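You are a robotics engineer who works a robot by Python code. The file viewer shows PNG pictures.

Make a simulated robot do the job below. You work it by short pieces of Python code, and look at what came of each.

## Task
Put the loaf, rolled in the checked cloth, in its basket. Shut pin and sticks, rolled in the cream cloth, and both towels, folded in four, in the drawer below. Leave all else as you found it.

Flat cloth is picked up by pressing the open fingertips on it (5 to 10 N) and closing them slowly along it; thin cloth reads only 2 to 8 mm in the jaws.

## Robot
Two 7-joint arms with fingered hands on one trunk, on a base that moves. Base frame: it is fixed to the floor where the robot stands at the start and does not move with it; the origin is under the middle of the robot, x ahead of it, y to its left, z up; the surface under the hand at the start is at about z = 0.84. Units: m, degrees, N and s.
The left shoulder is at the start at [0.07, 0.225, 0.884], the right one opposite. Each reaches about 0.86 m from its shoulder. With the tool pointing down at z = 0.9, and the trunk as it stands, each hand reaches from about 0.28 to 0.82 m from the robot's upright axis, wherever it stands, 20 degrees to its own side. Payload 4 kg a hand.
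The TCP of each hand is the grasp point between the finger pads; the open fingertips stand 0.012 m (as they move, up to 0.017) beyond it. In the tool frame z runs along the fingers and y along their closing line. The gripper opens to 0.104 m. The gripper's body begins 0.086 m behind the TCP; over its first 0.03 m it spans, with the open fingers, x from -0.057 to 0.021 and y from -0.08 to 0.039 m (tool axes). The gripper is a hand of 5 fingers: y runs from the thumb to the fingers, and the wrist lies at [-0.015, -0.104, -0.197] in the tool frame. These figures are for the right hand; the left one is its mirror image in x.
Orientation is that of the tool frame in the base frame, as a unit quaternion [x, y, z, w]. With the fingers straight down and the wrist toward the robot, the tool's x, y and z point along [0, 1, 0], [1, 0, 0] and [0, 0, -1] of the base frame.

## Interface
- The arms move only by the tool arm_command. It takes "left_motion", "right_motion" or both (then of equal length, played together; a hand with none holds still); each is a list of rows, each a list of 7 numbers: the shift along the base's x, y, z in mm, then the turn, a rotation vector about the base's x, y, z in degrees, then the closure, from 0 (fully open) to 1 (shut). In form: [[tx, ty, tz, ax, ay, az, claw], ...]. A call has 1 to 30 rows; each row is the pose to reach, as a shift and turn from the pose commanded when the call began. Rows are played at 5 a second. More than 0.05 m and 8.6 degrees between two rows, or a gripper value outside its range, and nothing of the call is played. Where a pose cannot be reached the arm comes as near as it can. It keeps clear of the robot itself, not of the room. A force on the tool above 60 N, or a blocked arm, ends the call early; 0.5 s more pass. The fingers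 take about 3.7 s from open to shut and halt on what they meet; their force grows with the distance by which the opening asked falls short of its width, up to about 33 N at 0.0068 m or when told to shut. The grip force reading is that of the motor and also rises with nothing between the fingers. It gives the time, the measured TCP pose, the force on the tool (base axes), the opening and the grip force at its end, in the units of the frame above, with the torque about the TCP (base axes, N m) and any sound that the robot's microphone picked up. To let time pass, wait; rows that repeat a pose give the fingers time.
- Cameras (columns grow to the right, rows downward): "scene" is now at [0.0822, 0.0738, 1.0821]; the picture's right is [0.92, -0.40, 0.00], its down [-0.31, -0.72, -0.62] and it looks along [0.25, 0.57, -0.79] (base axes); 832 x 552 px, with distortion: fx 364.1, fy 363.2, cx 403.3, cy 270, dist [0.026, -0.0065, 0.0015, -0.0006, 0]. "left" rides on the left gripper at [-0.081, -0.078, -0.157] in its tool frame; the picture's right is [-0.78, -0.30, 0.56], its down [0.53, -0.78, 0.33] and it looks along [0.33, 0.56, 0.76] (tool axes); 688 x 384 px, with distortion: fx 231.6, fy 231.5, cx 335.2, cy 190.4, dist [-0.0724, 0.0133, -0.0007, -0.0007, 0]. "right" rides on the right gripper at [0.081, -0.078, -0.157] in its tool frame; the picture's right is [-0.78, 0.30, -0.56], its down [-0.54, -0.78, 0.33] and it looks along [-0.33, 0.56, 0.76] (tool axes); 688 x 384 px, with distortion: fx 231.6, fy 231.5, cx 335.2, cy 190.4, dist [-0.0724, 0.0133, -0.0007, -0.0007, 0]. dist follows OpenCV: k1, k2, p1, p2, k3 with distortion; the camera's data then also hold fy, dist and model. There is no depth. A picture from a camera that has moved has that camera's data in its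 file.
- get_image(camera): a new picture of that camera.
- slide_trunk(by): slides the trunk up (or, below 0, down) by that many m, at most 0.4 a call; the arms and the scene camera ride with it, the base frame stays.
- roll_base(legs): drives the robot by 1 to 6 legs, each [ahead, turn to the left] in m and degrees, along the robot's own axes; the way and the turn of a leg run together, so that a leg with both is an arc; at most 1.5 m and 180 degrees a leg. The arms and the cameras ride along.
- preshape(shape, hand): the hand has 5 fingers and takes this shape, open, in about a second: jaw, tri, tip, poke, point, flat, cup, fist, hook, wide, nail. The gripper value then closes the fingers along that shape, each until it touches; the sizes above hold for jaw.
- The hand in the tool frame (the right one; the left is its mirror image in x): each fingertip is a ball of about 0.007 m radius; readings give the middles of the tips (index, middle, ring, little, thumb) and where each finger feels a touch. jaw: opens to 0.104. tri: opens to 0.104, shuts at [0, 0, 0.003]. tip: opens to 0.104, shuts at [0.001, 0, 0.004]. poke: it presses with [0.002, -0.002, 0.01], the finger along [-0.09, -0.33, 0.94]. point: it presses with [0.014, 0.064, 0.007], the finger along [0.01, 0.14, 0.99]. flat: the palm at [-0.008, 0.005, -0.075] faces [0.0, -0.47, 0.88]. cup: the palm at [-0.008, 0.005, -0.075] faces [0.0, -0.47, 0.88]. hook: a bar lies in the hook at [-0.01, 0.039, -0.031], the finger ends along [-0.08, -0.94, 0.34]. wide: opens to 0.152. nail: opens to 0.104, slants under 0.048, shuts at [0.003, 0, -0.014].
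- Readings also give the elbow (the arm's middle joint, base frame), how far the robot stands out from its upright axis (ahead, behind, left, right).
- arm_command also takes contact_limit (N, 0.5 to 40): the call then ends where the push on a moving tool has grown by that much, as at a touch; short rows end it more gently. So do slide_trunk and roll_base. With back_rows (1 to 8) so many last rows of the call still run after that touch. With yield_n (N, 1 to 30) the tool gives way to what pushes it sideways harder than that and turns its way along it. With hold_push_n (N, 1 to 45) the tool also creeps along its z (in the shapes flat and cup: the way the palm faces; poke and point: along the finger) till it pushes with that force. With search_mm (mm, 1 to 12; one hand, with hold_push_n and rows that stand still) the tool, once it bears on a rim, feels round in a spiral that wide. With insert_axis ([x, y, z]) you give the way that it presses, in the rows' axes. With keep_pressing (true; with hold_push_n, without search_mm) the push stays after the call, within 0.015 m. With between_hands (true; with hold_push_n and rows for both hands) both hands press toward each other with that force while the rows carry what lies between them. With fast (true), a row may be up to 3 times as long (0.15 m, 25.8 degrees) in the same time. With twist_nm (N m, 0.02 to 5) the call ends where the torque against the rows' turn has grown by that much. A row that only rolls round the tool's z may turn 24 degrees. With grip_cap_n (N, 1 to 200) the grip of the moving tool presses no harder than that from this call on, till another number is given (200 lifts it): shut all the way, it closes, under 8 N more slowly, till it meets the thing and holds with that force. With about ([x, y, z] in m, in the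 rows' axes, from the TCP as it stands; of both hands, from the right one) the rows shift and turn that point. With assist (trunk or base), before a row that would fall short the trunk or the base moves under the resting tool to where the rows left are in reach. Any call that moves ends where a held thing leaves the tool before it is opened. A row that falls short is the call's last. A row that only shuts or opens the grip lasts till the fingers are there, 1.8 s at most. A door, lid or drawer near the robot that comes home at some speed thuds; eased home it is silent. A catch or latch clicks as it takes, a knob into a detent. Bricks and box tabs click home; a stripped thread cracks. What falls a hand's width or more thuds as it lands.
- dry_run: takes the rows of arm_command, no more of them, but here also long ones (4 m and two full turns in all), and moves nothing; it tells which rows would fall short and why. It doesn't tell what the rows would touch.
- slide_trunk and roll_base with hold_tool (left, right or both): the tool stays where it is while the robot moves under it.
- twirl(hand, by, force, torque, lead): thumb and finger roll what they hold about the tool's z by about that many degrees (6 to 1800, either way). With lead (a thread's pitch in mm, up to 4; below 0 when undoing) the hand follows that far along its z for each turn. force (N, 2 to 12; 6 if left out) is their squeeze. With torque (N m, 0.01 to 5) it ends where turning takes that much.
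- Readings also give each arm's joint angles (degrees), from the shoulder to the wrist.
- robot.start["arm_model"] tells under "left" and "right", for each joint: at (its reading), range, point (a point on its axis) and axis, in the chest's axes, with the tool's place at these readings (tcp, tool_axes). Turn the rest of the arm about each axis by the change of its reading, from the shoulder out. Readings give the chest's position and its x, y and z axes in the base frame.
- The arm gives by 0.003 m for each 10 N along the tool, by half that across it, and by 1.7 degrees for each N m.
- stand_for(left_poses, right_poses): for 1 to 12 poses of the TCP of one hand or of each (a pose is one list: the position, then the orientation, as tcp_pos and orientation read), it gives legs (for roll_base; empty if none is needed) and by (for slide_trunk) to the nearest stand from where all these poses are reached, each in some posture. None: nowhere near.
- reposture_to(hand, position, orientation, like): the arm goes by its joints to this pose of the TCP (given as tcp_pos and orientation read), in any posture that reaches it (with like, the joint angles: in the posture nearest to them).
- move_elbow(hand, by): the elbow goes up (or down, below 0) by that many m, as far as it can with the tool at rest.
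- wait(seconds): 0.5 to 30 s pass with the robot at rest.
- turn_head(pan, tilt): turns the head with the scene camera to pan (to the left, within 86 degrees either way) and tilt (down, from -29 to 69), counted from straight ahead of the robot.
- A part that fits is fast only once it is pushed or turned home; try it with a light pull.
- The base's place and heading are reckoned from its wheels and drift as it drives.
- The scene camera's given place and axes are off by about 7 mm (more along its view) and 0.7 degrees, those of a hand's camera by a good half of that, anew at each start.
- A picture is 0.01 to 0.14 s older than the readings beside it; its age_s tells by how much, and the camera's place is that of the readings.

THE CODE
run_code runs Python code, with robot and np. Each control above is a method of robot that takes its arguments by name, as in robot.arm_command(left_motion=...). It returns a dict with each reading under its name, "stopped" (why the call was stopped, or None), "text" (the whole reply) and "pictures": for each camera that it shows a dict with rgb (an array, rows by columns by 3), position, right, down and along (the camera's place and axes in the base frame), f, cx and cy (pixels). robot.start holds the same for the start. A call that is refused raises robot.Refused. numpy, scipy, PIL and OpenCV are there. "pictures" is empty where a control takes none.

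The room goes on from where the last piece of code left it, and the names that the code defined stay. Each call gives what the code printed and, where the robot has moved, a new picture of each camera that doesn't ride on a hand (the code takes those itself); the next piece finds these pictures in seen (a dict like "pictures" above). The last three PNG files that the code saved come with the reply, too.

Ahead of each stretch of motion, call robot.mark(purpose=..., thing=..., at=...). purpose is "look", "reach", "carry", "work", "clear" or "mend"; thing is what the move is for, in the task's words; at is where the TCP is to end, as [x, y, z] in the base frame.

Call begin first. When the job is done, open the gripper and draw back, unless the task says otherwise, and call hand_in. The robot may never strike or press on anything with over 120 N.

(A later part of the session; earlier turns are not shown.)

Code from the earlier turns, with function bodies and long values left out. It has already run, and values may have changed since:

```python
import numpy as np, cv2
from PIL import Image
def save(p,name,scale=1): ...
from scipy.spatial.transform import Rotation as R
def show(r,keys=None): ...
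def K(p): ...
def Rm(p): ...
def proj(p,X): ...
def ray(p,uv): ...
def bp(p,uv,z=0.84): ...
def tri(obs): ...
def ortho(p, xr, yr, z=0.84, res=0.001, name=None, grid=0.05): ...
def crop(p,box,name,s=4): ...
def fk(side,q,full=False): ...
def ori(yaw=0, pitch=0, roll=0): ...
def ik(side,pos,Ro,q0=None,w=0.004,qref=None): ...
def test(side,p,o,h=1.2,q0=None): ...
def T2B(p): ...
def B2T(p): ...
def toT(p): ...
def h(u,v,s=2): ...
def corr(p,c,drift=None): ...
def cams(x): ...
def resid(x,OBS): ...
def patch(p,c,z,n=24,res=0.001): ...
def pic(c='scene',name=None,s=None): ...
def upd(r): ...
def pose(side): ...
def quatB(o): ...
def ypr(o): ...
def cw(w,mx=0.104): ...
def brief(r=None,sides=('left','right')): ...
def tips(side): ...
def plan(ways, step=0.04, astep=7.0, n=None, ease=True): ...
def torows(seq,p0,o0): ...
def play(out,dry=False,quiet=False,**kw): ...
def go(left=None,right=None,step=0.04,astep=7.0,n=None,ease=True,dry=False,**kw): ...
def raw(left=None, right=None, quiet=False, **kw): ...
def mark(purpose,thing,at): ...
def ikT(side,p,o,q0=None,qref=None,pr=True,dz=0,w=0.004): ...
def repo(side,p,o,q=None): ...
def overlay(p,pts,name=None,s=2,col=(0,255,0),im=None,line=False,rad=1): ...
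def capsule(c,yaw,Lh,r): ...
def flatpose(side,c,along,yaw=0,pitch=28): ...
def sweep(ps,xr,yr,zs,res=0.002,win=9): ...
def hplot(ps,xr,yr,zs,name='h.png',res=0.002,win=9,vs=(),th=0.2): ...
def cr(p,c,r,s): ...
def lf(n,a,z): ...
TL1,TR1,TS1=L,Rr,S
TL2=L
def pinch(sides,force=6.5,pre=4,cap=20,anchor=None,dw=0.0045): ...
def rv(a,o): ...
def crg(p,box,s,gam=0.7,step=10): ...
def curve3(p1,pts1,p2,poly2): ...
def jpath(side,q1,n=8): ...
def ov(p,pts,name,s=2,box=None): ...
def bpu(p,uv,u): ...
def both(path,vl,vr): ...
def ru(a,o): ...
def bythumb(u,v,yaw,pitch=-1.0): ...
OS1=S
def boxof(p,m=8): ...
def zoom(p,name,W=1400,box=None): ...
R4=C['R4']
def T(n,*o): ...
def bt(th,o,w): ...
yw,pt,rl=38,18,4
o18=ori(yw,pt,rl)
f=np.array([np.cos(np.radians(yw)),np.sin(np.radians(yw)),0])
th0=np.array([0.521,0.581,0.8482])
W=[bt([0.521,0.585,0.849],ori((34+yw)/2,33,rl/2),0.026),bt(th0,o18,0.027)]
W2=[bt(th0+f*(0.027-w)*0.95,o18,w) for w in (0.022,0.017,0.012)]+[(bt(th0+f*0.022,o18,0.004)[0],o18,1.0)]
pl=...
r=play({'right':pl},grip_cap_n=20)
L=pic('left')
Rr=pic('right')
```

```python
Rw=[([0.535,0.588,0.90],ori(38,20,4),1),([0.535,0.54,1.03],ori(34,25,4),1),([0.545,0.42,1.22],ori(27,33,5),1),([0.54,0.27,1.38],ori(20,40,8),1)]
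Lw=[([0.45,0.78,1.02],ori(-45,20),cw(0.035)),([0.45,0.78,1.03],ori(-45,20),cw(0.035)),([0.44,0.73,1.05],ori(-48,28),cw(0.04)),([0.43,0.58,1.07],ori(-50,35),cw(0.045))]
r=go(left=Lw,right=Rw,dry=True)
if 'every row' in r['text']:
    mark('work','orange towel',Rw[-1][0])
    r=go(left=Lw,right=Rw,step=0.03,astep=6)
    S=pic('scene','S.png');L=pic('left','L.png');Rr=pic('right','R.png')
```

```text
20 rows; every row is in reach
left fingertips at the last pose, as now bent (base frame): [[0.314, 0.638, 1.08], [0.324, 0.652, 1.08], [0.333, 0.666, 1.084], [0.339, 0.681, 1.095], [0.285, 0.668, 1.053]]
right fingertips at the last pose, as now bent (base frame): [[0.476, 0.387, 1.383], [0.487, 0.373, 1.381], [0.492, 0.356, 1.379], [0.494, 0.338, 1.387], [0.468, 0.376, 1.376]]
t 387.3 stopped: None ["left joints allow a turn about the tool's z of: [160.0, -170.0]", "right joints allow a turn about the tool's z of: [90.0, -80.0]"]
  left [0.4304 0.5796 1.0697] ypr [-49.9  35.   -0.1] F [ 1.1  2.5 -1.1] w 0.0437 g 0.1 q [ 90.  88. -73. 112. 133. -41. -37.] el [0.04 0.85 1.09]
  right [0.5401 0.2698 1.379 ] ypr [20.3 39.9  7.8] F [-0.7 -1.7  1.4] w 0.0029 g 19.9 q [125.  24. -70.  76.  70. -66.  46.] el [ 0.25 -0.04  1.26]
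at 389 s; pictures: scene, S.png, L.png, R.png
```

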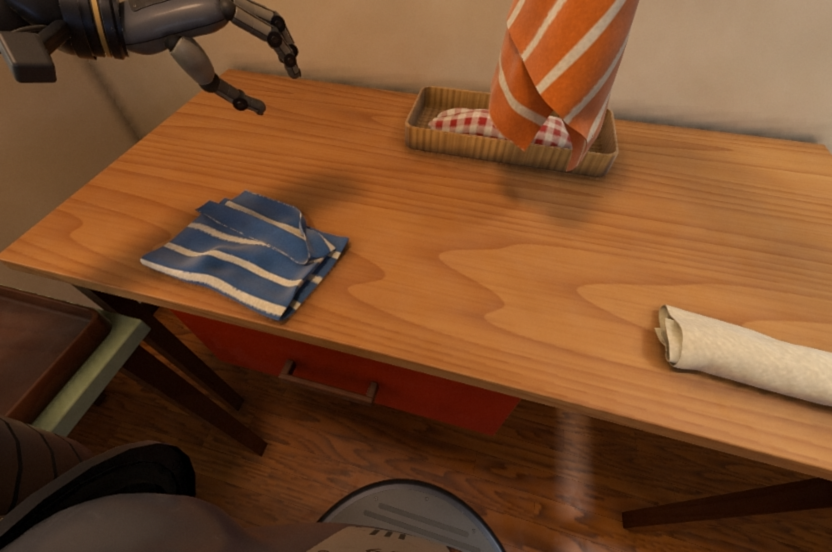

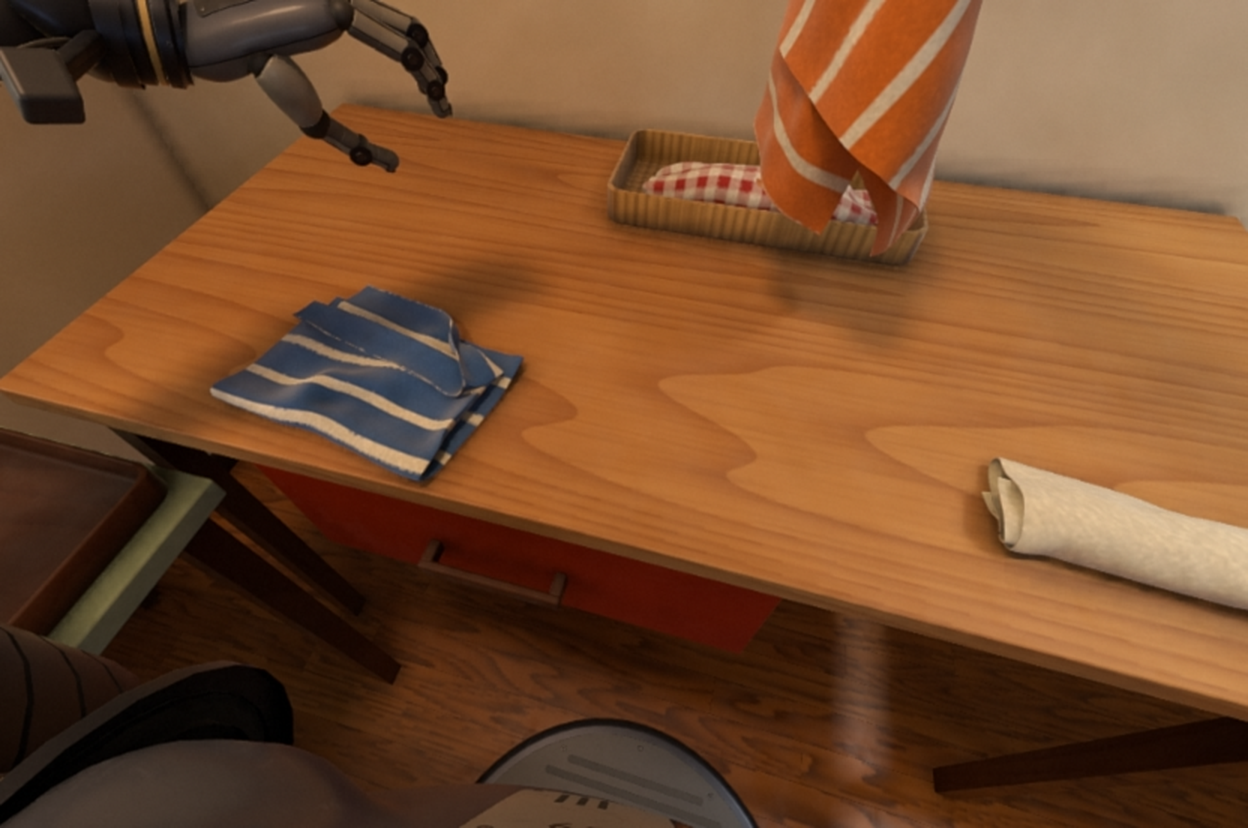

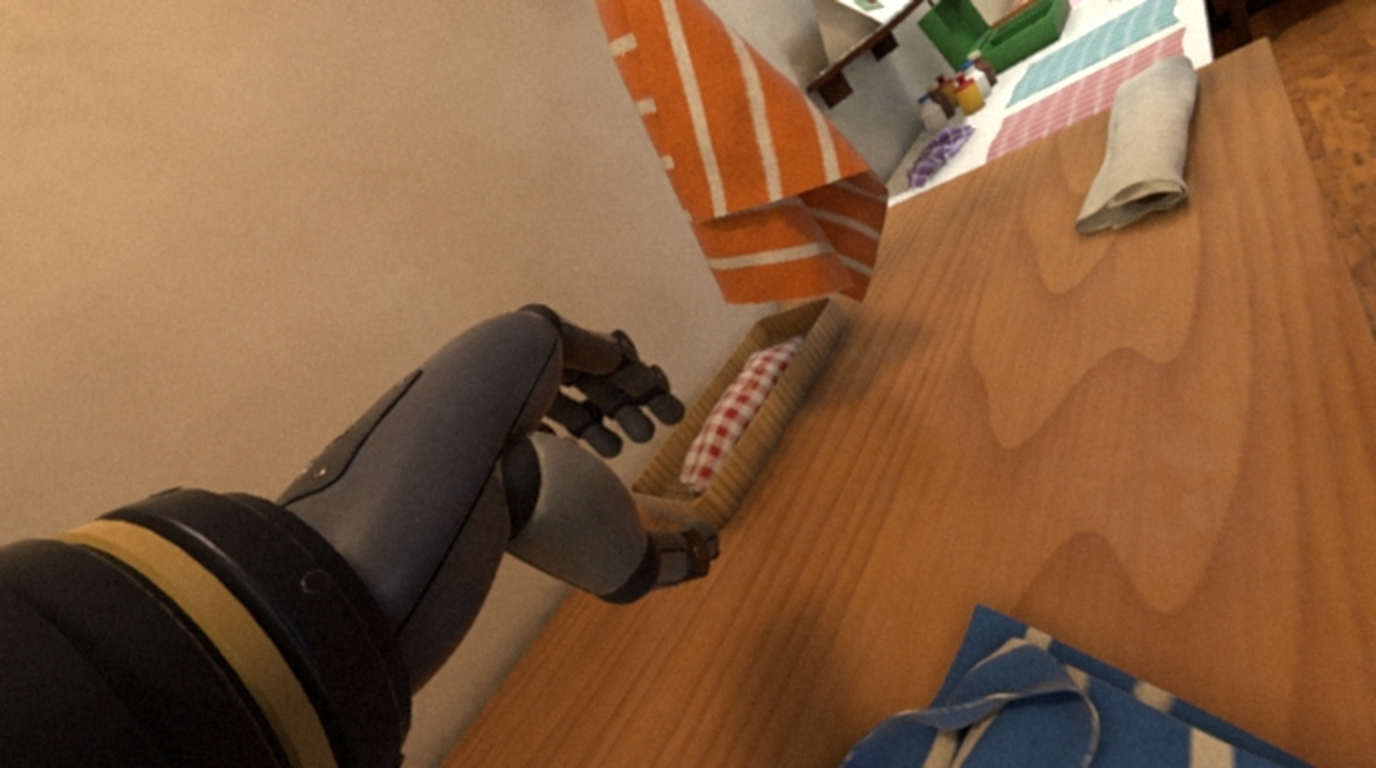

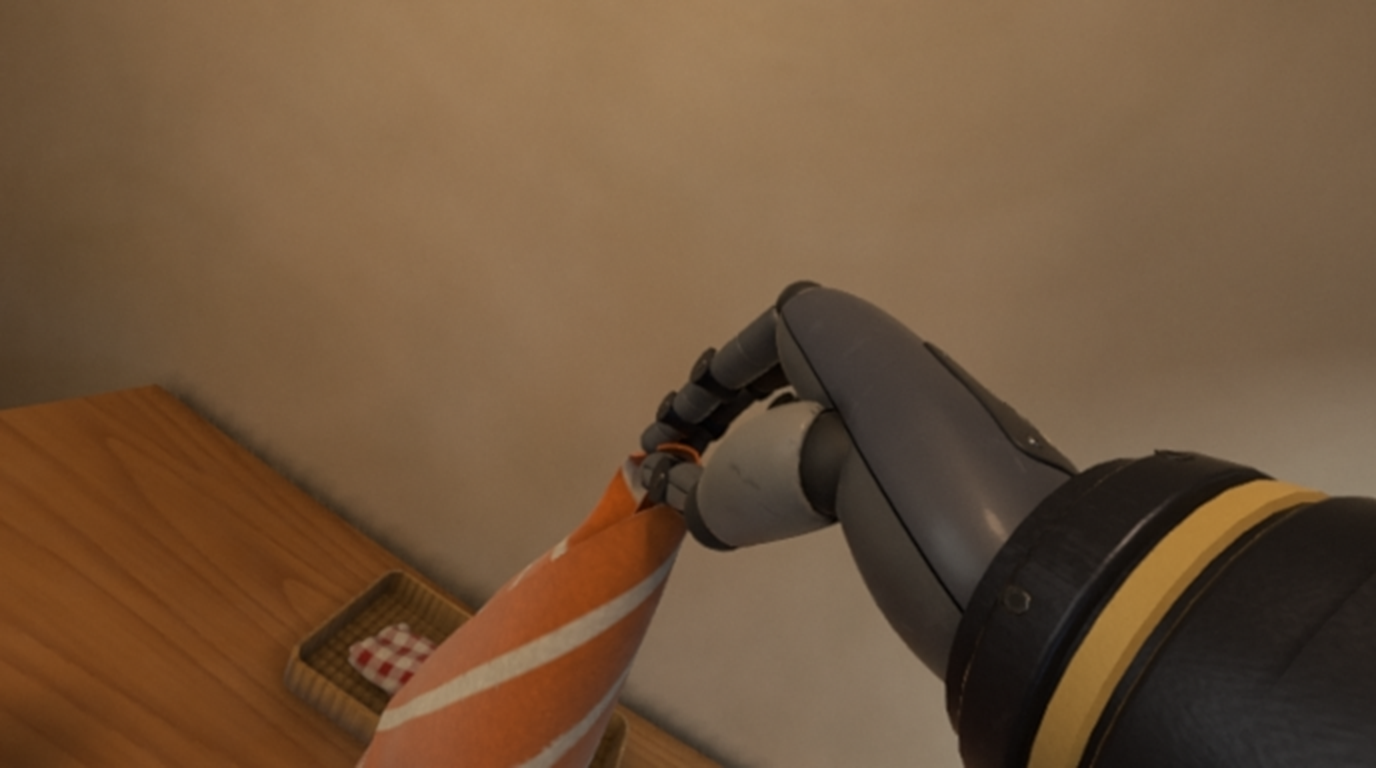

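```python
def epi(p1,a,p2,zs=np.linspace(0.2,0.7,11)):
    d=ray(p1,a)[0];X=p1['position']+np.outer(zs,d);return X,proj(p2,X)
for n_,a in dict(c1=h(727,302),c2=h(695,222),s1=h(712,265),q1=h(720,215),q2=h(775,200),q3=h(833,181),b=h(862,302)).items():
    X,uv=epi(L,a,S,np.linspace(0.35,0.62,7));print(n_,[tuple(np.round(x*1.5).astype(int).tolist()) for x in uv])
Image.fromarray(np.hstack([crg(S,(480,0,650,180),5,0.7),crg(L,(290,0,460,180),5,0.7)])).save('a.png')
```

```text
c1 [(634, 104), (674, 105), (711, 105), (744, 106), (774, 106), (802, 107), (828, 107)]
c2 [(661, 25), (709, 19), (753, 13), (795, 8), (833, 3), (869, -1), (902, -6)]
s1 [(647, 69), (691, 67), (731, 65), (767, 63), (801, 62), (832, 60), (861, 59)]
q1 [(672, 44), (722, 39), (767, 35), (810, 32), (849, 28), (887, 25), (921, 21)]
q2 [(693, 86), (745, 86), (794, 85), (839, 84), (882, 83), (921, 82), (959, 82)]
q3 [(711, 129), (766, 132), (818, 134), (867, 137), (913, 139), (956, 141), (997, 143)]
b [(657, 214), (700, 222), (738, 230), (773, 238), (805, 244), (834, 250), (862, 256)]
at 389 s; pictures: a.png
```

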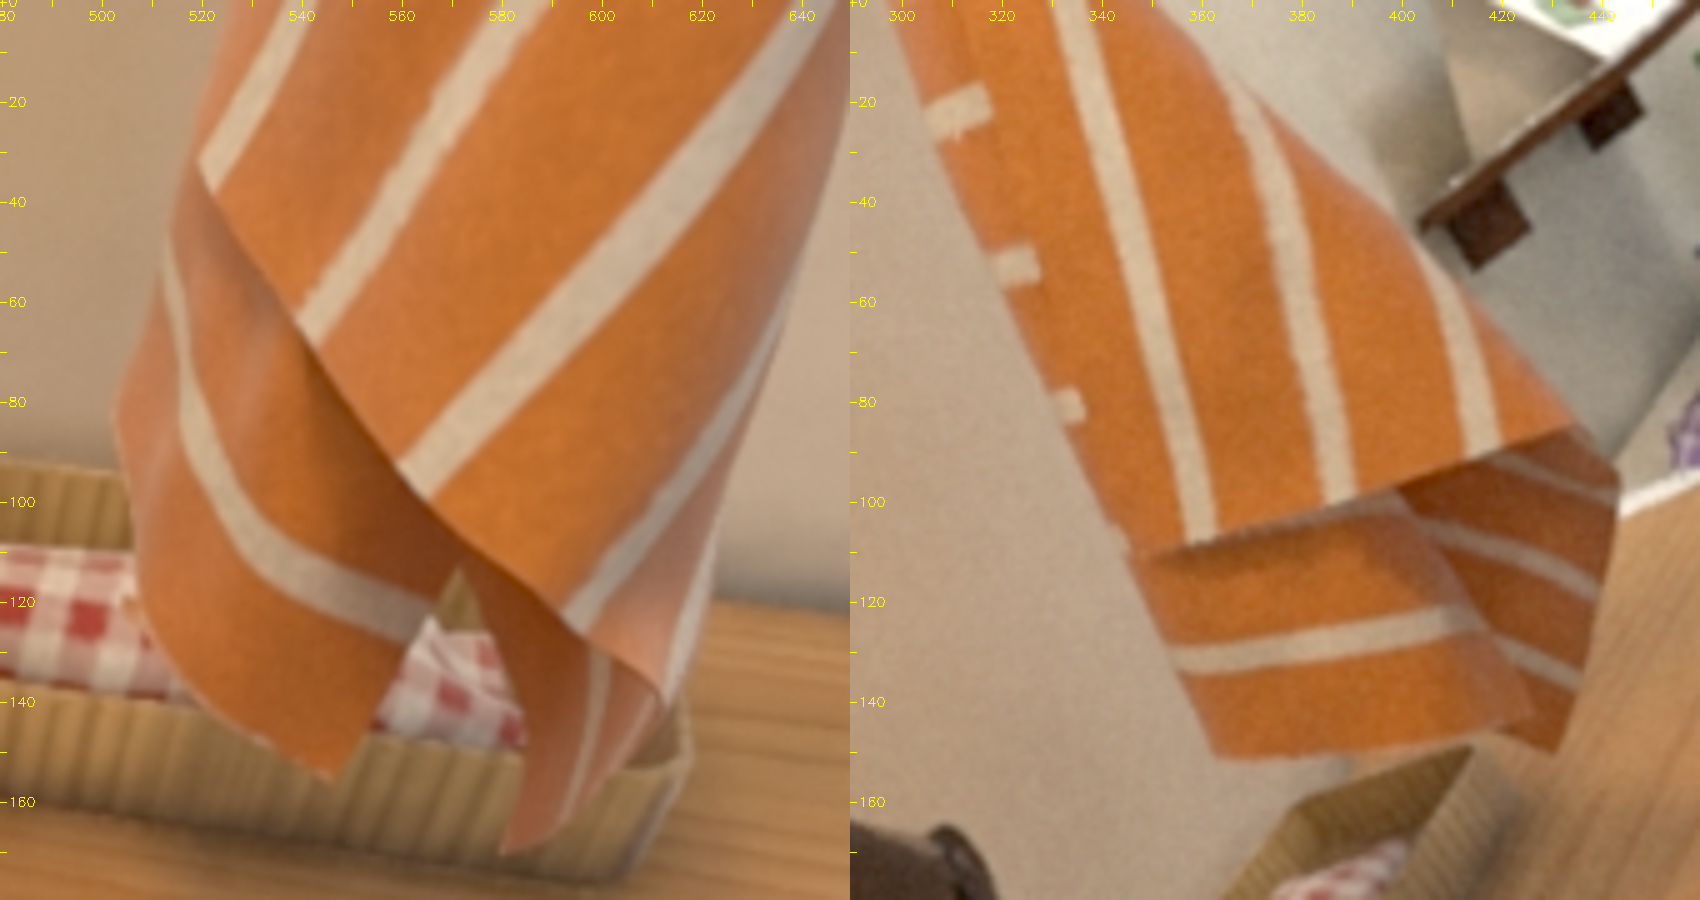

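```python
P3=pose('right')[0]
K={}
for n_,a,b in [('R',(426,142),(546,156)),('Rs',(414,123),(563,125)),('H',(431,151),(581,171)),('q1',(360,108),(521,35)),('q2',(387,100),(542,66)),('q3',(416,90),(563,96)),('fold',(363,151),(503,80)),('h1',(436,136),(593,161))]:
    K[n_]=T(n_,(L,a),(S,b));print('    dist',np.linalg.norm(K[n_]-P3).round(3))
curve3(L,[(420,144),(410,146),(400,148),(385,150),(370,151)],S,[(546,156),(530,148),(518,139),(510,125),(506,105),(503,80)])
curve3(L,[(405,124),(395,125),(380,128),(365,131),(357,132)],S,[(563,125),(545,118),(532,110),(522,97),(517,80),(514,55),(512,45)])
```

```text
Traceback (most recent call last):
  File "code136", line 5, in <module>
    K[n_]=T(n_,(L,a),(S,b));print('    dist',np.linalg.norm(K[n_]-P3).round(3))
          ~^^^^^^^^^^^^^^^^
  File "code115", line 4, in T
    X,e=tri(list(o));print(n,np.round(X,4),np.round(e,4));return X
        ~~~^^^^^^^^^
  File "code3", line 28, in tri
    d=ray(p,uv)[0];M=np.eye(3)-np.outer(d,d);A+=M;b+=M@p['position']
      ~~~^^^^^^
  File "code3", line 19, in ray
    n=cv2.undistortPointsIter(uv.reshape(-1,1,2),K(p),np.array(p['dist']),None,None,(3,50,1e-9)).reshape(-1,2)
                                                 ~^^^
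TypeError: 'dict' object is not callable
at 389 s; pictures: none, as the robot has not moved
```

```python
print([k for k in S if k!='rgb'])
def K(p): return np.array([[p['f'],0,p['cx']],[0,p.get('fy',p['f']),p['cy']],[0,0,1.0]])
print(tri([(TL1,(472,148)),(R4,(151,175)),(OS1,(330.5,233)),(TL2,(462,108))]))
KK={}
for n_,a,b in [('R',(426,142),(546,156)),('Rs',(414,123),(563,125)),('H',(431,151),(581,171)),('q1',(360,108),(521,35)),('q2',(387,100),(542,66)),('q3',(416,90),(563,96)),('fold',(363,151),(503,80)),('h1',(436,136),(593,161))]:
    KK[n_]=T(n_,(L,a),(S,b));print('    dist',np.linalg.norm(KK[n_]-P3).round(3))
curve3(L,[(420,144),(410,146),(400,148),(385,150),(370,151)],S,[(546,156),(530,148),(518,139),(510,125),(506,105),(503,80)])
curve3(L,[(405,124),(395,125),(380,128),(365,131),(357,132)],S,[(563,125),(545,118),(532,110),(522,97),(517,80),(514,55),(512,45)])
```

```text
['position', 'right', 'down', 'along', 'f', 'cx', 'cy', 'fy', 'dist', 'model', 'age_s']
(array([0.5099, 0.5997, 0.8536]), [0.0006385172685431828, 0.001463765032619058, 0.001237236711209012, 0.0011711967664360806])
R [0.5483 0.2409 0.9574] [0.0034 0.0034]
    dist 0.423
Rs [0.5537 0.233  1.0043] [0.0035 0.0035]
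    dist 0.377
H [0.6007 0.1712 0.8994] [0.0012 0.0012]
    dist 0.493
q1 [0.5749 0.3149 1.101 ] [0.0056 0.0056]
    dist 0.284
q2 [0.5396 0.2832 1.0827] [0.005 0.005]
    dist 0.297
q3 [0.4991 0.2544 1.0681] [0.0031 0.0031]
    dist 0.314
fold [0.6295 0.3246 1.0223] [0.0061 0.0061]
    dist 0.372
h1 [0.5697 0.1699 0.9367] [0.0044 0.0044]
    dist 0.454
(420, 144) [520. 140.] [0.5339 0.2839 0.981 ] 0.0001
(410, 146) [512. 128.] [0.5452 0.298  0.9906] 0.0001
(400, 148) [508. 117.] [0.5616 0.3059 0.9972] 0.0002
(385, 150) [505. 100.] [0.5885 0.3149 1.0079] 0.0001
(370, 151) [503.  80.] [0.6161 0.3239 1.0216] 0.0001
(405, 124) [528. 104.] [0.5353 0.2871 1.032 ] 0.0001
(395, 125) [520.  91.] [0.5457 0.2997 1.0425] 0.0001
(380, 128) [516.  73.] [0.5713 0.309  1.0524] 0.0001
(365, 131) [514.  55.] [0.6007 0.3168 1.0626] 0.0
(357, 132) [512.  45.] [0.615  0.3219 1.0691] 0.0007
at 389 s; pictures: none, as the robot has not moved
```

```python
def hs(side,hd,t=0,sup=0):
    hd,t=np.radians([hd,t]);z=np.array([np.cos(hd)*np.cos(t),np.sin(hd)*np.cos(t),-np.sin(t)]);s=1 if side=='right' else -1
    y=s*np.array([np.sin(hd),-np.cos(hd),0]);return np.c_[np.cross(y,z),y,z]@R.from_euler('z',s*sup,degrees=True).as_matrix()
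Rw=[([0.53,0.23,1.40],hs('right',12,35,-45),1),([0.53,0.19,1.42],hs('right',0,25),1)]
Lw=[([0.42,0.50,1.05],hs('left',-35,25,-30),cw(0.05)),([0.42,0.37,1.01],hs('left',-25,5),cw(0.055))]
r=go(left=Lw,right=Rw,dry=True)
print(np.round(hs('right',12,35,-45),2),np.round(pose('right')[1],2))
r=go(left=Lw+[([0.53,0.26,1.0],hs('left',-20,0),cw(0.055))],right=Rw+[Rw[-1]],dry=True)
```

```text
23 rows; left hand would fall short: row 11, 12, 13, 14, 15, 16, 17, 18, 19, 20, 21, 22, 23 (row 11: joint 4 at its end (1 is at the shoulder); short by 0.006 m and 4.0 degrees; another posture of the arm reaches the last pose; with assist the robot looks for a place from which the rows are in reach)
left fingertips at the last pose, as now bent (base frame): [[0.344, 0.477, 1.016], [0.343, 0.478, 0.999], [0.338, 0.478, 0.982], [0.325, 0.483, 0.969], [0.33, 0.419, 1.01]]
right fingertips at the last pose, as now bent (base frame): [[0.485, 0.29, 1.422], [0.481, 0.286, 1.408], [0.468, 0.291, 1.394], [0.452, 0.286, 1.387], [0.478, 0.301, 1.419]]
[[ 0.25  0.54  0.8 ]
 [ 0.78 -0.61  0.17]
 [ 0.58  0.58 -0.57]] [[-0.34  0.75  0.57]
 [ 0.93  0.18  0.32]
 [ 0.14  0.64 -0.76]]
27 rows; left hand would fall short: row 11, 12, 13, 14, 15, 16, 17, 18, 19, 20, 21, 22, 23, 24, 25 (row 11: joint 4 at its end (1 is at the shoulder); short by 0.008 m and 5.0 degrees; another posture of the arm reaches the last pose; with assist the robot looks for a place from which the rows are in reach)
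left fingertips at the last pose, as now bent (base frame): [[0.472, 0.393, 1.006], [0.472, 0.394, 0.989], [0.468, 0.393, 0.972], [0.456, 0.397, 0.957], [0.463, 0.335, 1.0]]
right fingertips at the last pose, as now bent (base frame): [[0.485, 0.29, 1.422], [0.481, 0.286, 1.408], [0.468, 0.291, 1.394], [0.452, 0.286, 1.387], [0.478, 0.301, 1.419]]
at 391 s; pictures: scene
```

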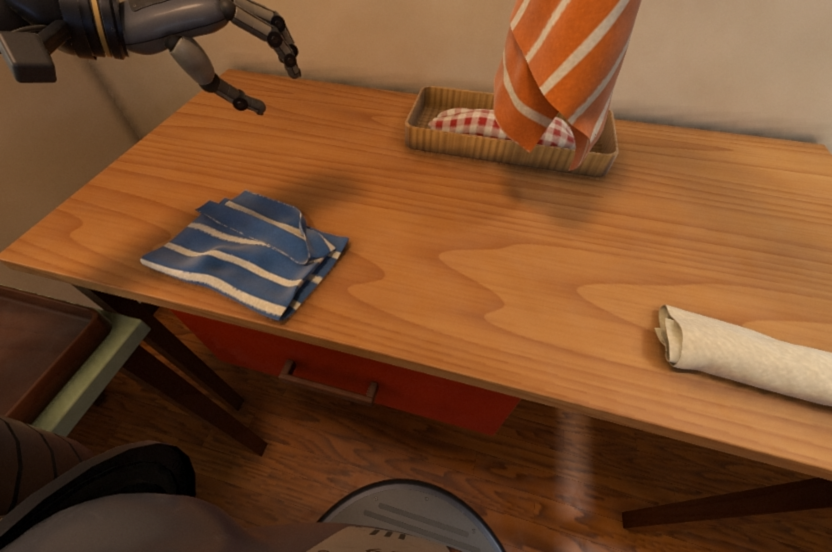

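```python
r=go(right=Rw,dry=True)
if 'every row' in r['text']:
    mark('work','orange towel',Rw[-1][0])
    r=go(right=Rw,step=0.02,astep=6)
    r=upd(robot.wait(seconds=1.0))
    S=pic('scene','S.png');L=pic('left','L.png');Rr=pic('right','R.png')
```

```text
18 rows; every row is in reach
right fingertips at the last pose, as now bent (base frame): [[0.485, 0.29, 1.422], [0.481, 0.286, 1.408], [0.468, 0.291, 1.394], [0.452, 0.286, 1.387], [0.478, 0.301, 1.419]]
t 397.2 stopped: None ["right joints allow a turn about the tool's z of: [40.0, -130.0]"]
  right [0.5302 0.1903 1.4197] ypr [-90.3  -0.3  65.2] F [ 0.4 -0.3  1.8] w 0.0026 g 19.6 q [ 137.    6.  -86.   59.   51. -112.  140.] el [0.22 0.06 1.33]
at 400 s; pictures: scene, S.png, L.png, R.png
```

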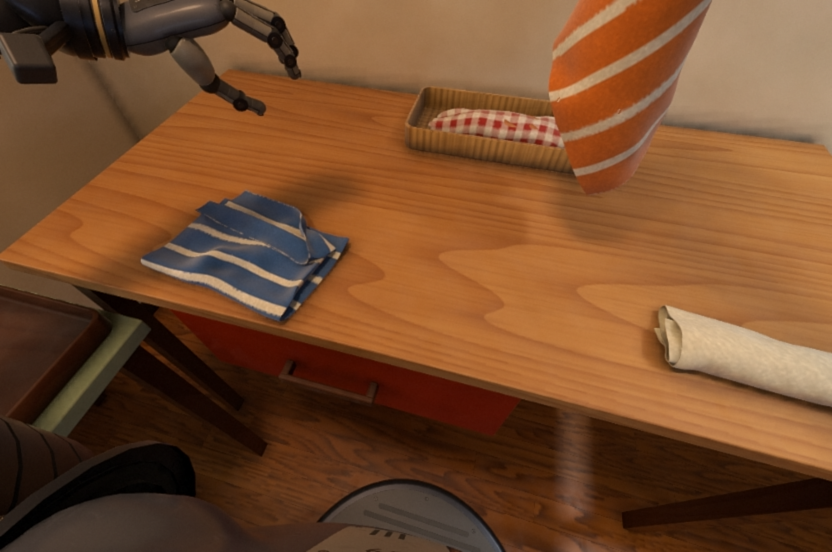

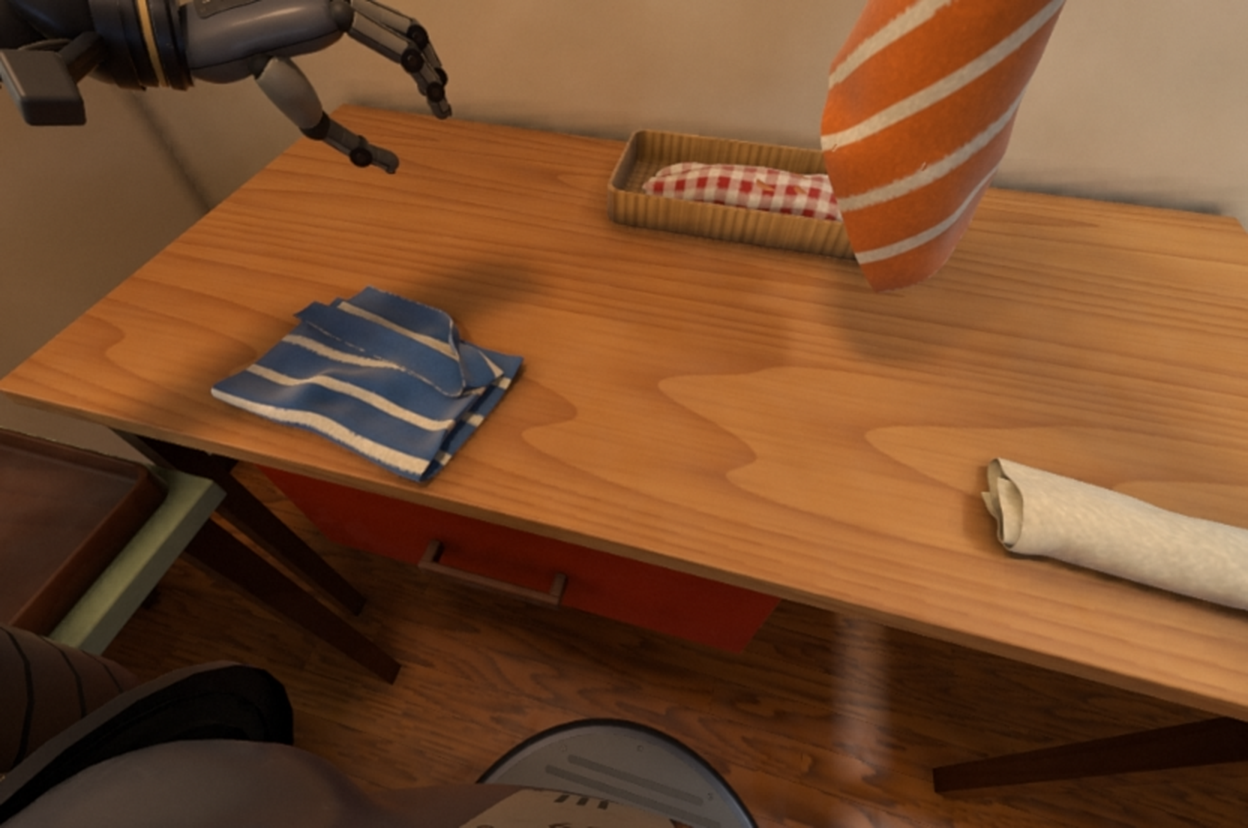

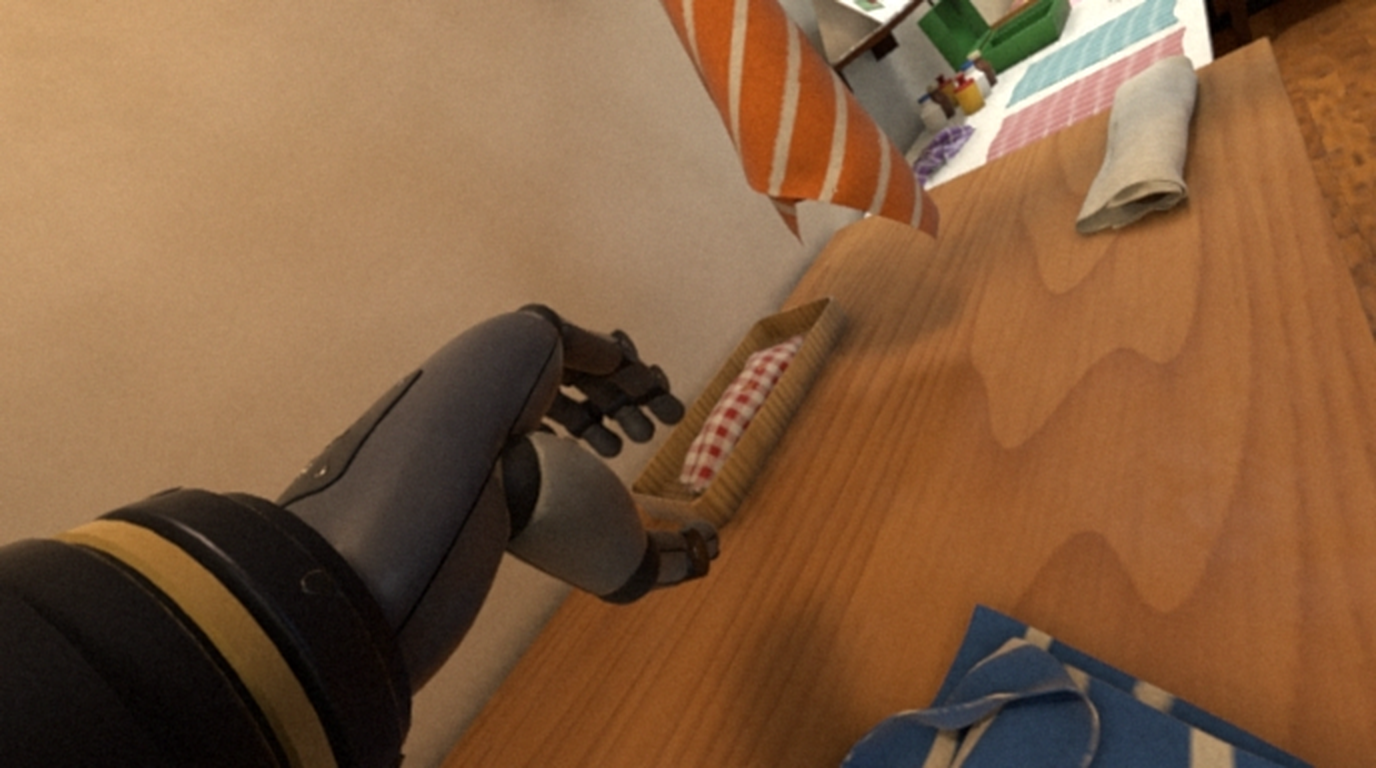

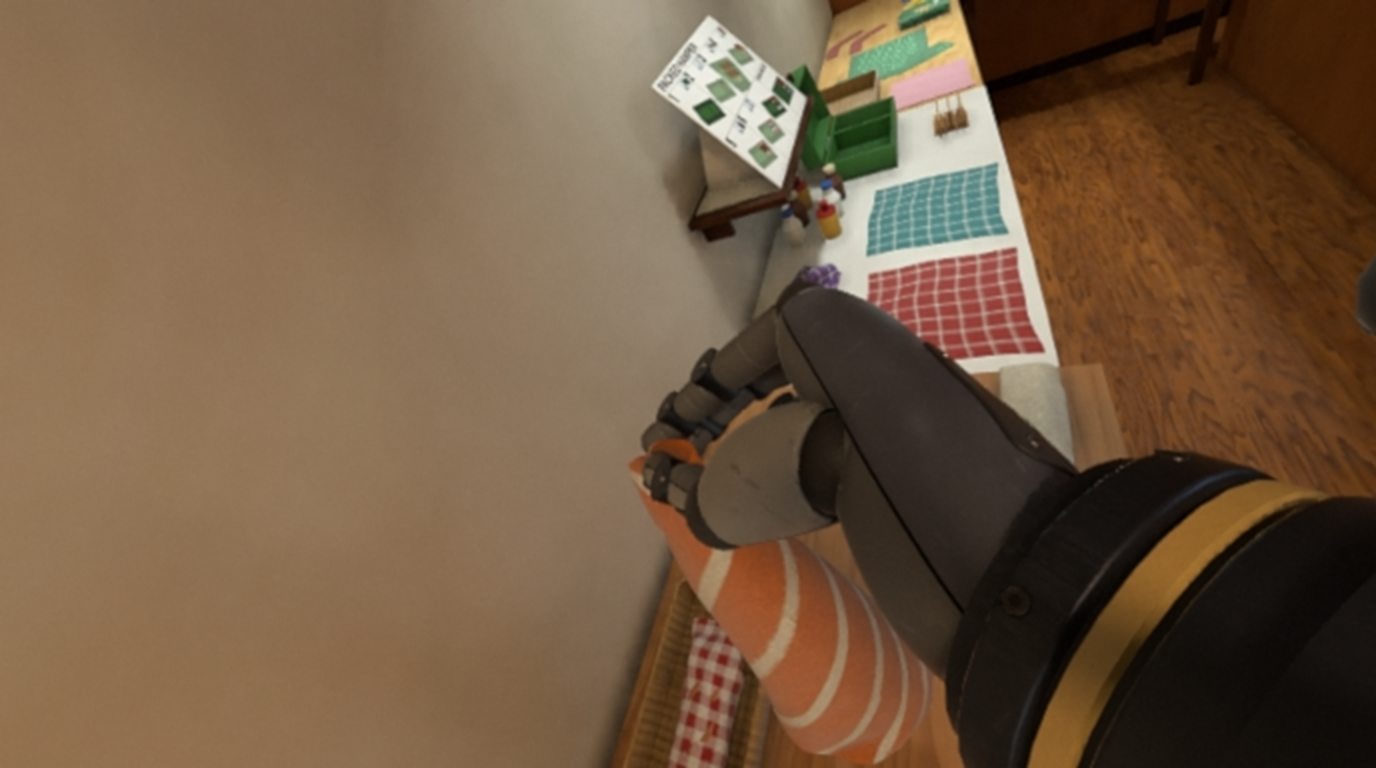

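```python
P3=pose('right')[0];AL0=L;AS0=S
T('H',(L,h(937,238)),(S,h(875,291,1.5)))
d=ray(L,h(803,245))[0];ts=np.linspace(0.45,0.75,13);X=L['position']+np.outer(ts,d)
for x in X: print(np.round(x,3),np.linalg.norm(x-P3).round(3),np.round(proj(S,x)[0]*1.5))
print(L['position'],np.degrees(np.arctan2(d[1],d[0])))
Image.fromarray(crg(L,(360,60,480,140),10,0.7)).save('a.png')
```

```text
H [0.4738 0.1914 0.9556] [0.0004 0.0004]
[0.53  0.301 1.043] 0.393 [777. 147.]
[0.544 0.282 1.036] 0.394 [799. 148.]
[0.559 0.262 1.03 ] 0.397 [821. 150.]
[0.573 0.243 1.024] 0.402 [841. 151.]
[0.588 0.224 1.017] 0.408 [861. 152.]
[0.603 0.204 1.011] 0.415 [880. 154.]
[0.617 0.185 1.005] 0.424 [898. 155.]
[0.632 0.166 0.998] 0.434 [915. 156.]
[0.646 0.146 0.992] 0.445 [932. 157.]
[0.661 0.127 0.986] 0.458 [948. 158.]
[0.676 0.108 0.979] 0.471 [964. 159.]
[0.69  0.089 0.973] 0.485 [979. 160.]
[0.705 0.069 0.967] 0.5 [993. 161.]
[0.2671 0.6482 1.1562] -52.91817438676563
at 400 s; pictures: a.png
```

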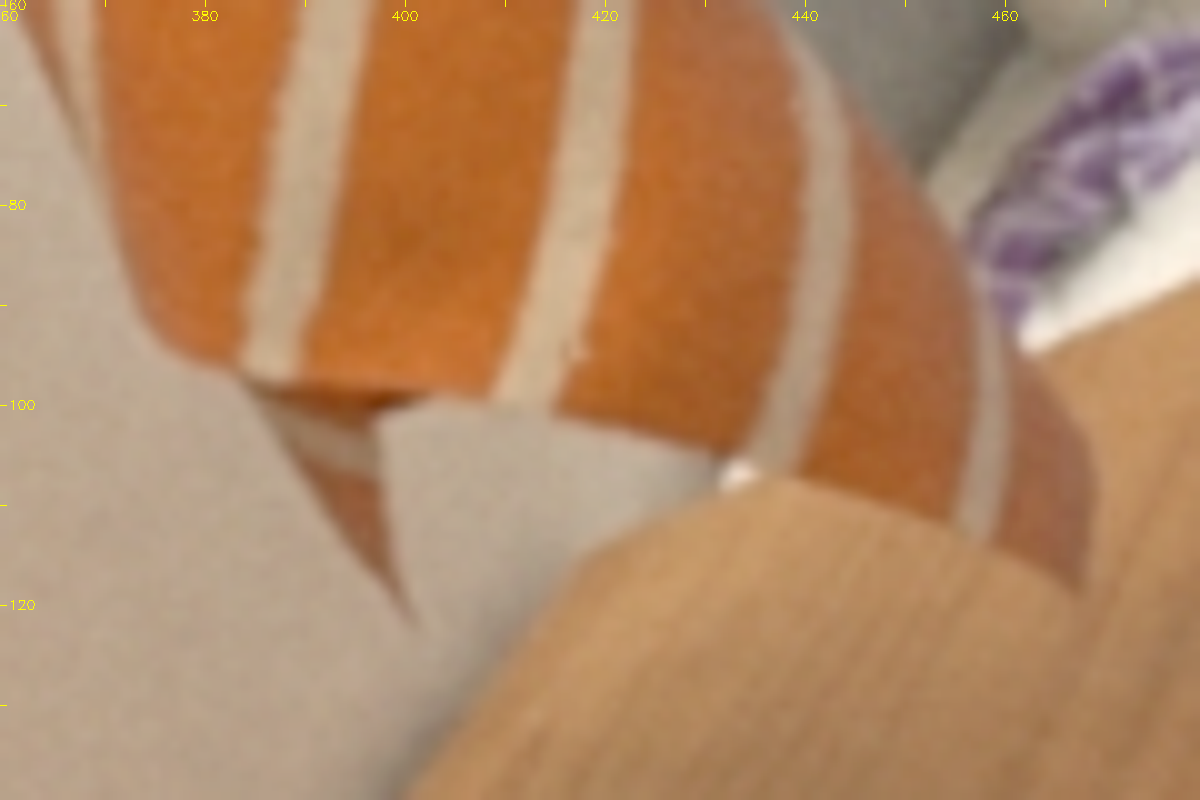

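```python
oG=hs('left',-66,3)
Lw=[([0.52,0.47,1.04],hs('left',-58,25,-40),cw(0.045)),([0.562,0.325,1.012],oG,cw(0.045))]
r=go(left=Lw+[([0.612,0.19,1.015],oG,cw(0.045))],dry=True)
if 'every row' in r['text']:
    mark('reach','orange towel',[0.61,0.19,1.02])
    r=go(left=Lw,step=0.03)
    S=pic('scene','S.png');L=pic('left','L.png')
```

```text
22 rows; every row is in reach
left fingertips at the last pose, as now bent (base frame): [[0.585, 0.326, 1.021], [0.585, 0.328, 1.004], [0.581, 0.331, 0.987], [0.575, 0.343, 0.973], [0.536, 0.293, 1.015]]
t 404.0 stopped: None ["left joints allow a turn about the tool's z of: [360.0, 0.0]"]
  left [0.5621 0.3241 1.0129] ypr [ 23.1   1.  -87.1] F [2.1 3.3 1. ] w 0.0437 g 0.1 q [ 101.   40. -118.  111.  160.   44.   28.] el [0.26 0.72 1.12]
at 404 s; pictures: scene, S.png, L.png
```

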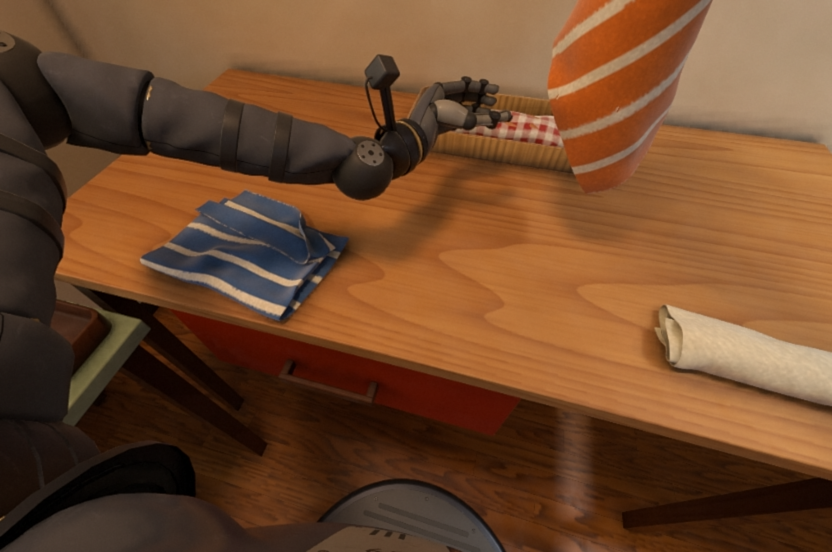

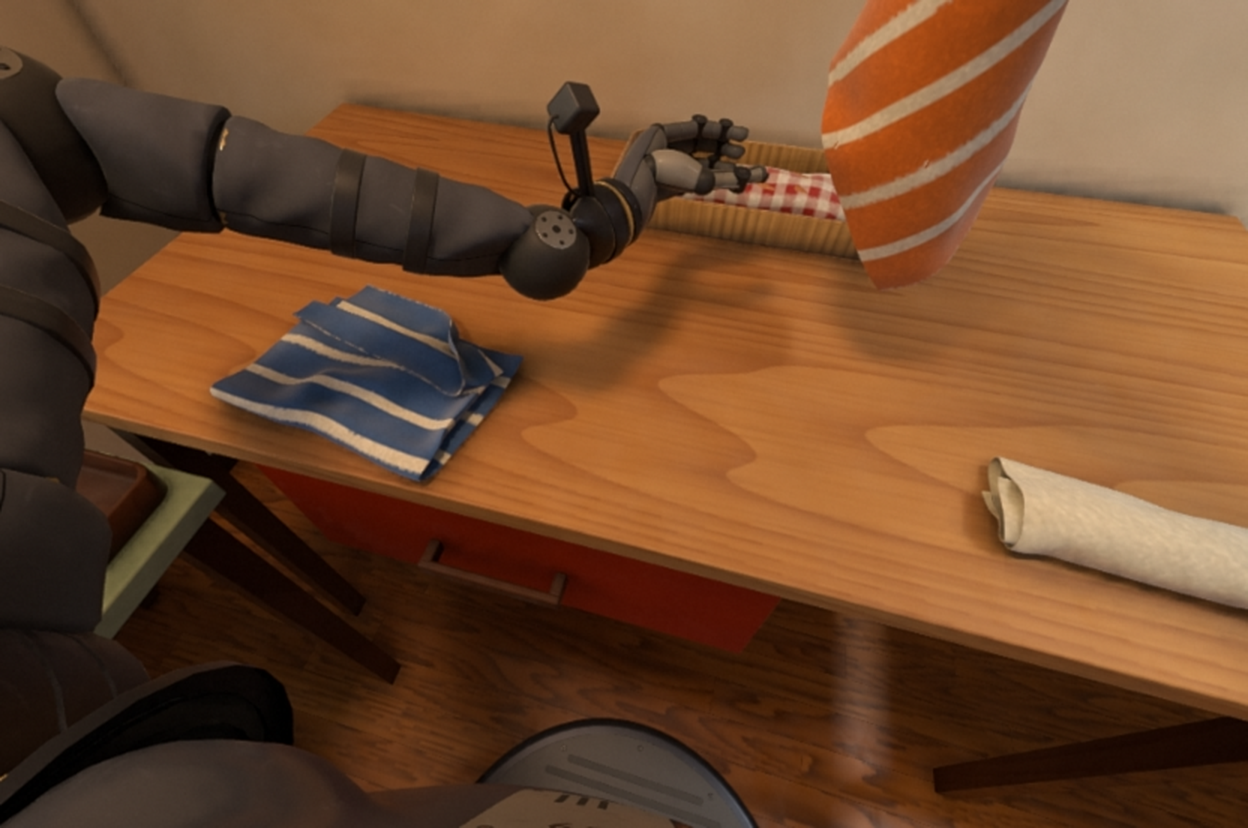

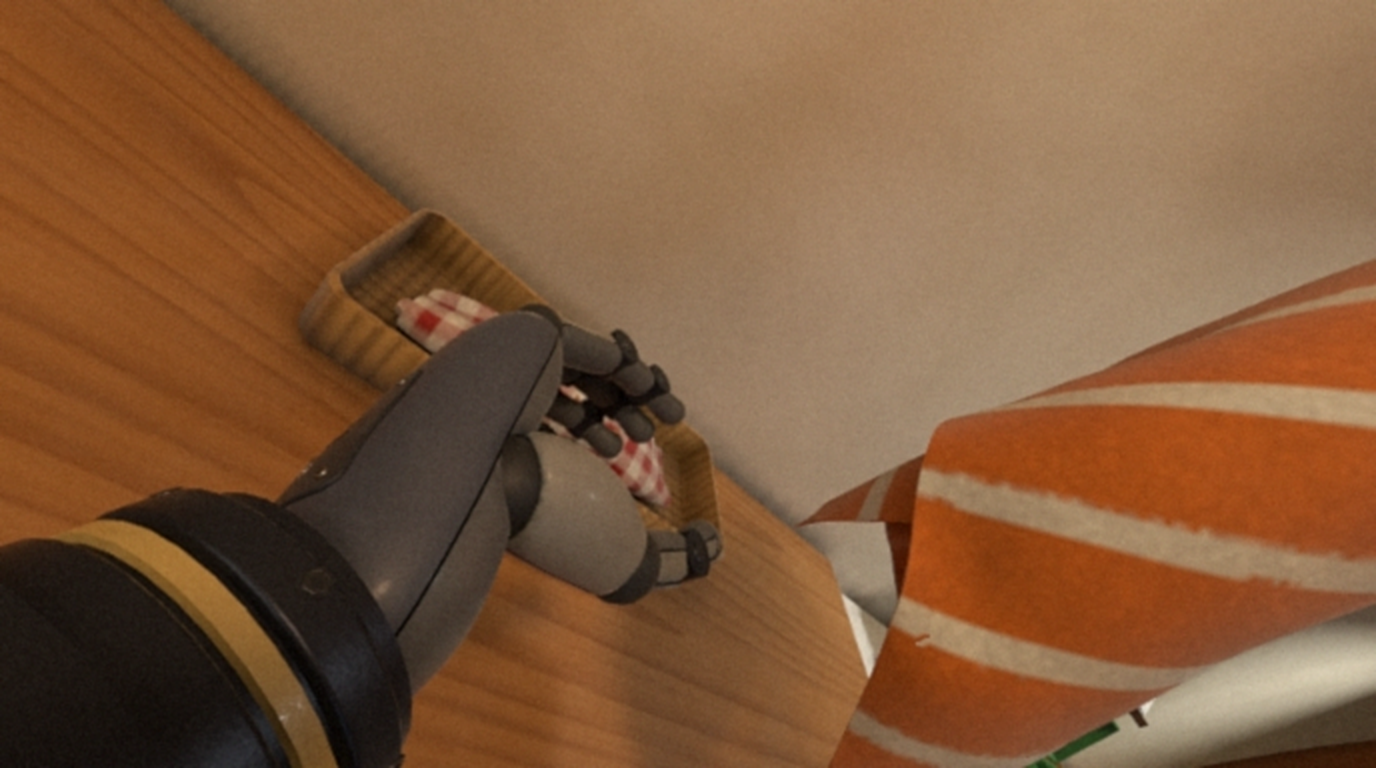

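```python
AL1=L
Image.fromarray(crg(L,(385,205,485,325),9,0.6)).save('a.png')
T('H',(S,h(877,289,1.5)),(AL0,h(937,238)))
oRr=T('R',(AL0,(401.3,122.7)),(AL1,h(799,526)));print(np.linalg.norm(oRr-P3))
T('s-front',(AL0,(397.5,105.5)),(AL1,h(869,521)))
T('s-back',(AL0,(387,102.5)),(AL1,h(885,475)))
print(AL1['position'])
for a in (h(799,526),h(869,521),h(885,475),h(910,522),h(884,524),h(897,590)):
    d=ray(AL1,a)[0];print(np.round(AL1['position']+np.outer([0.25,0.28,0.31,0.34],d),3).tolist())
```

```text
H [0.4746 0.1902 0.9554] [0.0001 0.0001]
R [0.575  0.2382 1.0218] [0.002 0.002]
0.40329472740779404
s-front [0.4996 0.3248 1.0776] [0.0011 0.0011]
s-back [0.5948 0.2153 1.0697] [0.0015 0.0015]
[0.4258 0.4353 1.1017]
[[0.568, 0.244, 1.025], [0.585, 0.222, 1.016], [0.602, 0.199, 1.007], [0.619, 0.176, 0.997]]
[[0.562, 0.231, 1.055], [0.578, 0.206, 1.05], [0.595, 0.182, 1.044], [0.611, 0.157, 1.038]]
[[0.576, 0.238, 1.073], [0.594, 0.214, 1.07], [0.612, 0.19, 1.066], [0.63, 0.166, 1.063]]
[[0.556, 0.224, 1.071], [0.572, 0.199, 1.068], [0.587, 0.173, 1.064], [0.603, 0.148, 1.06]]
[[0.559, 0.228, 1.06], [0.575, 0.203, 1.056], [0.591, 0.178, 1.051], [0.607, 0.153, 1.046]]
[[0.534, 0.216, 1.051], [0.547, 0.189, 1.045], [0.559, 0.163, 1.038], [0.572, 0.136, 1.032]]
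at 404 s; pictures: a.png
```

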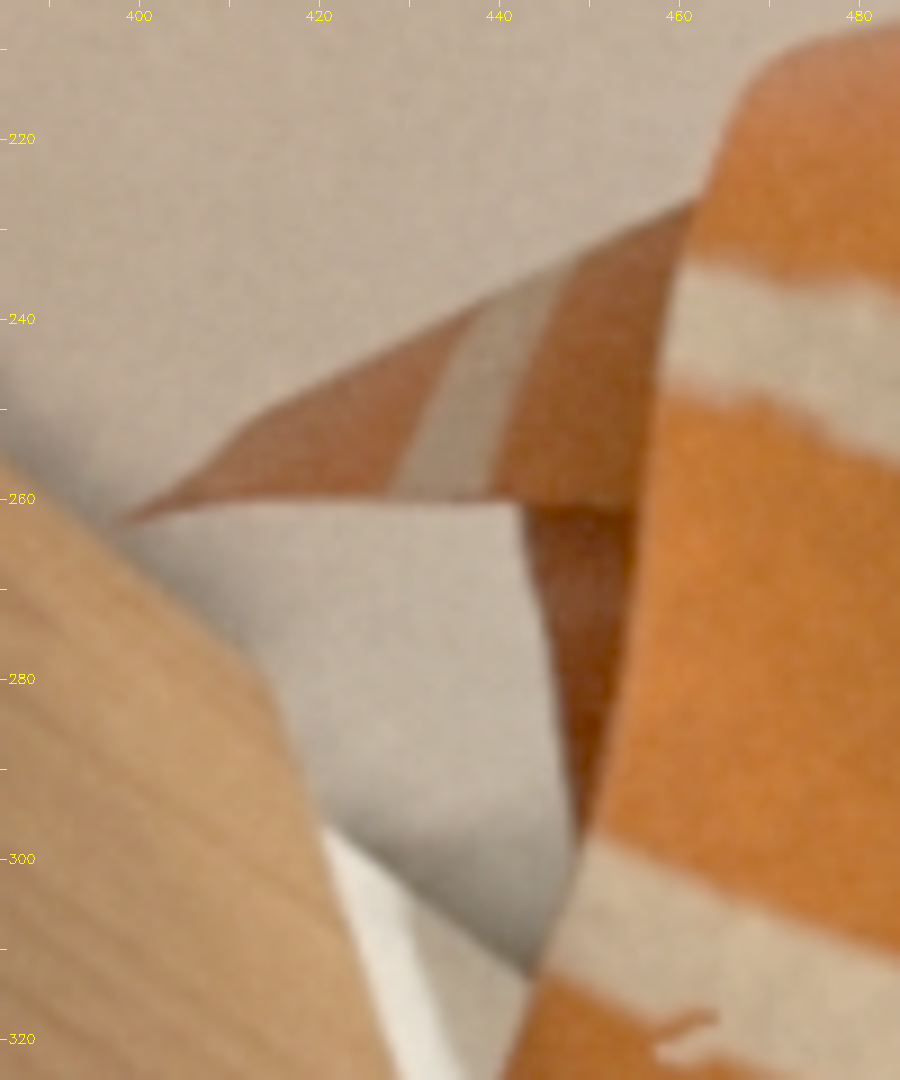

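```python
oG=hs('left',-70,-10)
Lw=[([0.578,0.27,1.015],oG,cw(0.055))]
r=go(left=Lw+[([0.612,0.18,1.025],oG,cw(0.055))],dry=True)
if 'every row' in r['text']:
    r=go(left=Lw,step=0.02)
    S=pic('scene','S.png');L=pic('left','L.png');AL2=L
    Image.fromarray(crg(L,(320,190,440,310),8,0.6)).save('a.png')
```

```text
7 rows; every row is in reach
left fingertips at the last pose, as now bent (base frame): [[0.587, 0.317, 1.031], [0.589, 0.315, 1.014], [0.589, 0.316, 0.997], [0.584, 0.324, 0.98], [0.537, 0.285, 1.025]]
t 405.5 stopped: None ["left joints allow a turn about the tool's z of: [360.0, -170.0]"]
  left [0.5774 0.2708 1.0141] ypr [-160.7 -179.4  -80.5] F [2.8 2.9 1.7] w 0.054 g 0.1 q [  89.   32. -109.  100.  143.   45.   43.] el [0.29 0.68 1.07]
at 405 s; pictures: scene, S.png, L.png, a.png
```

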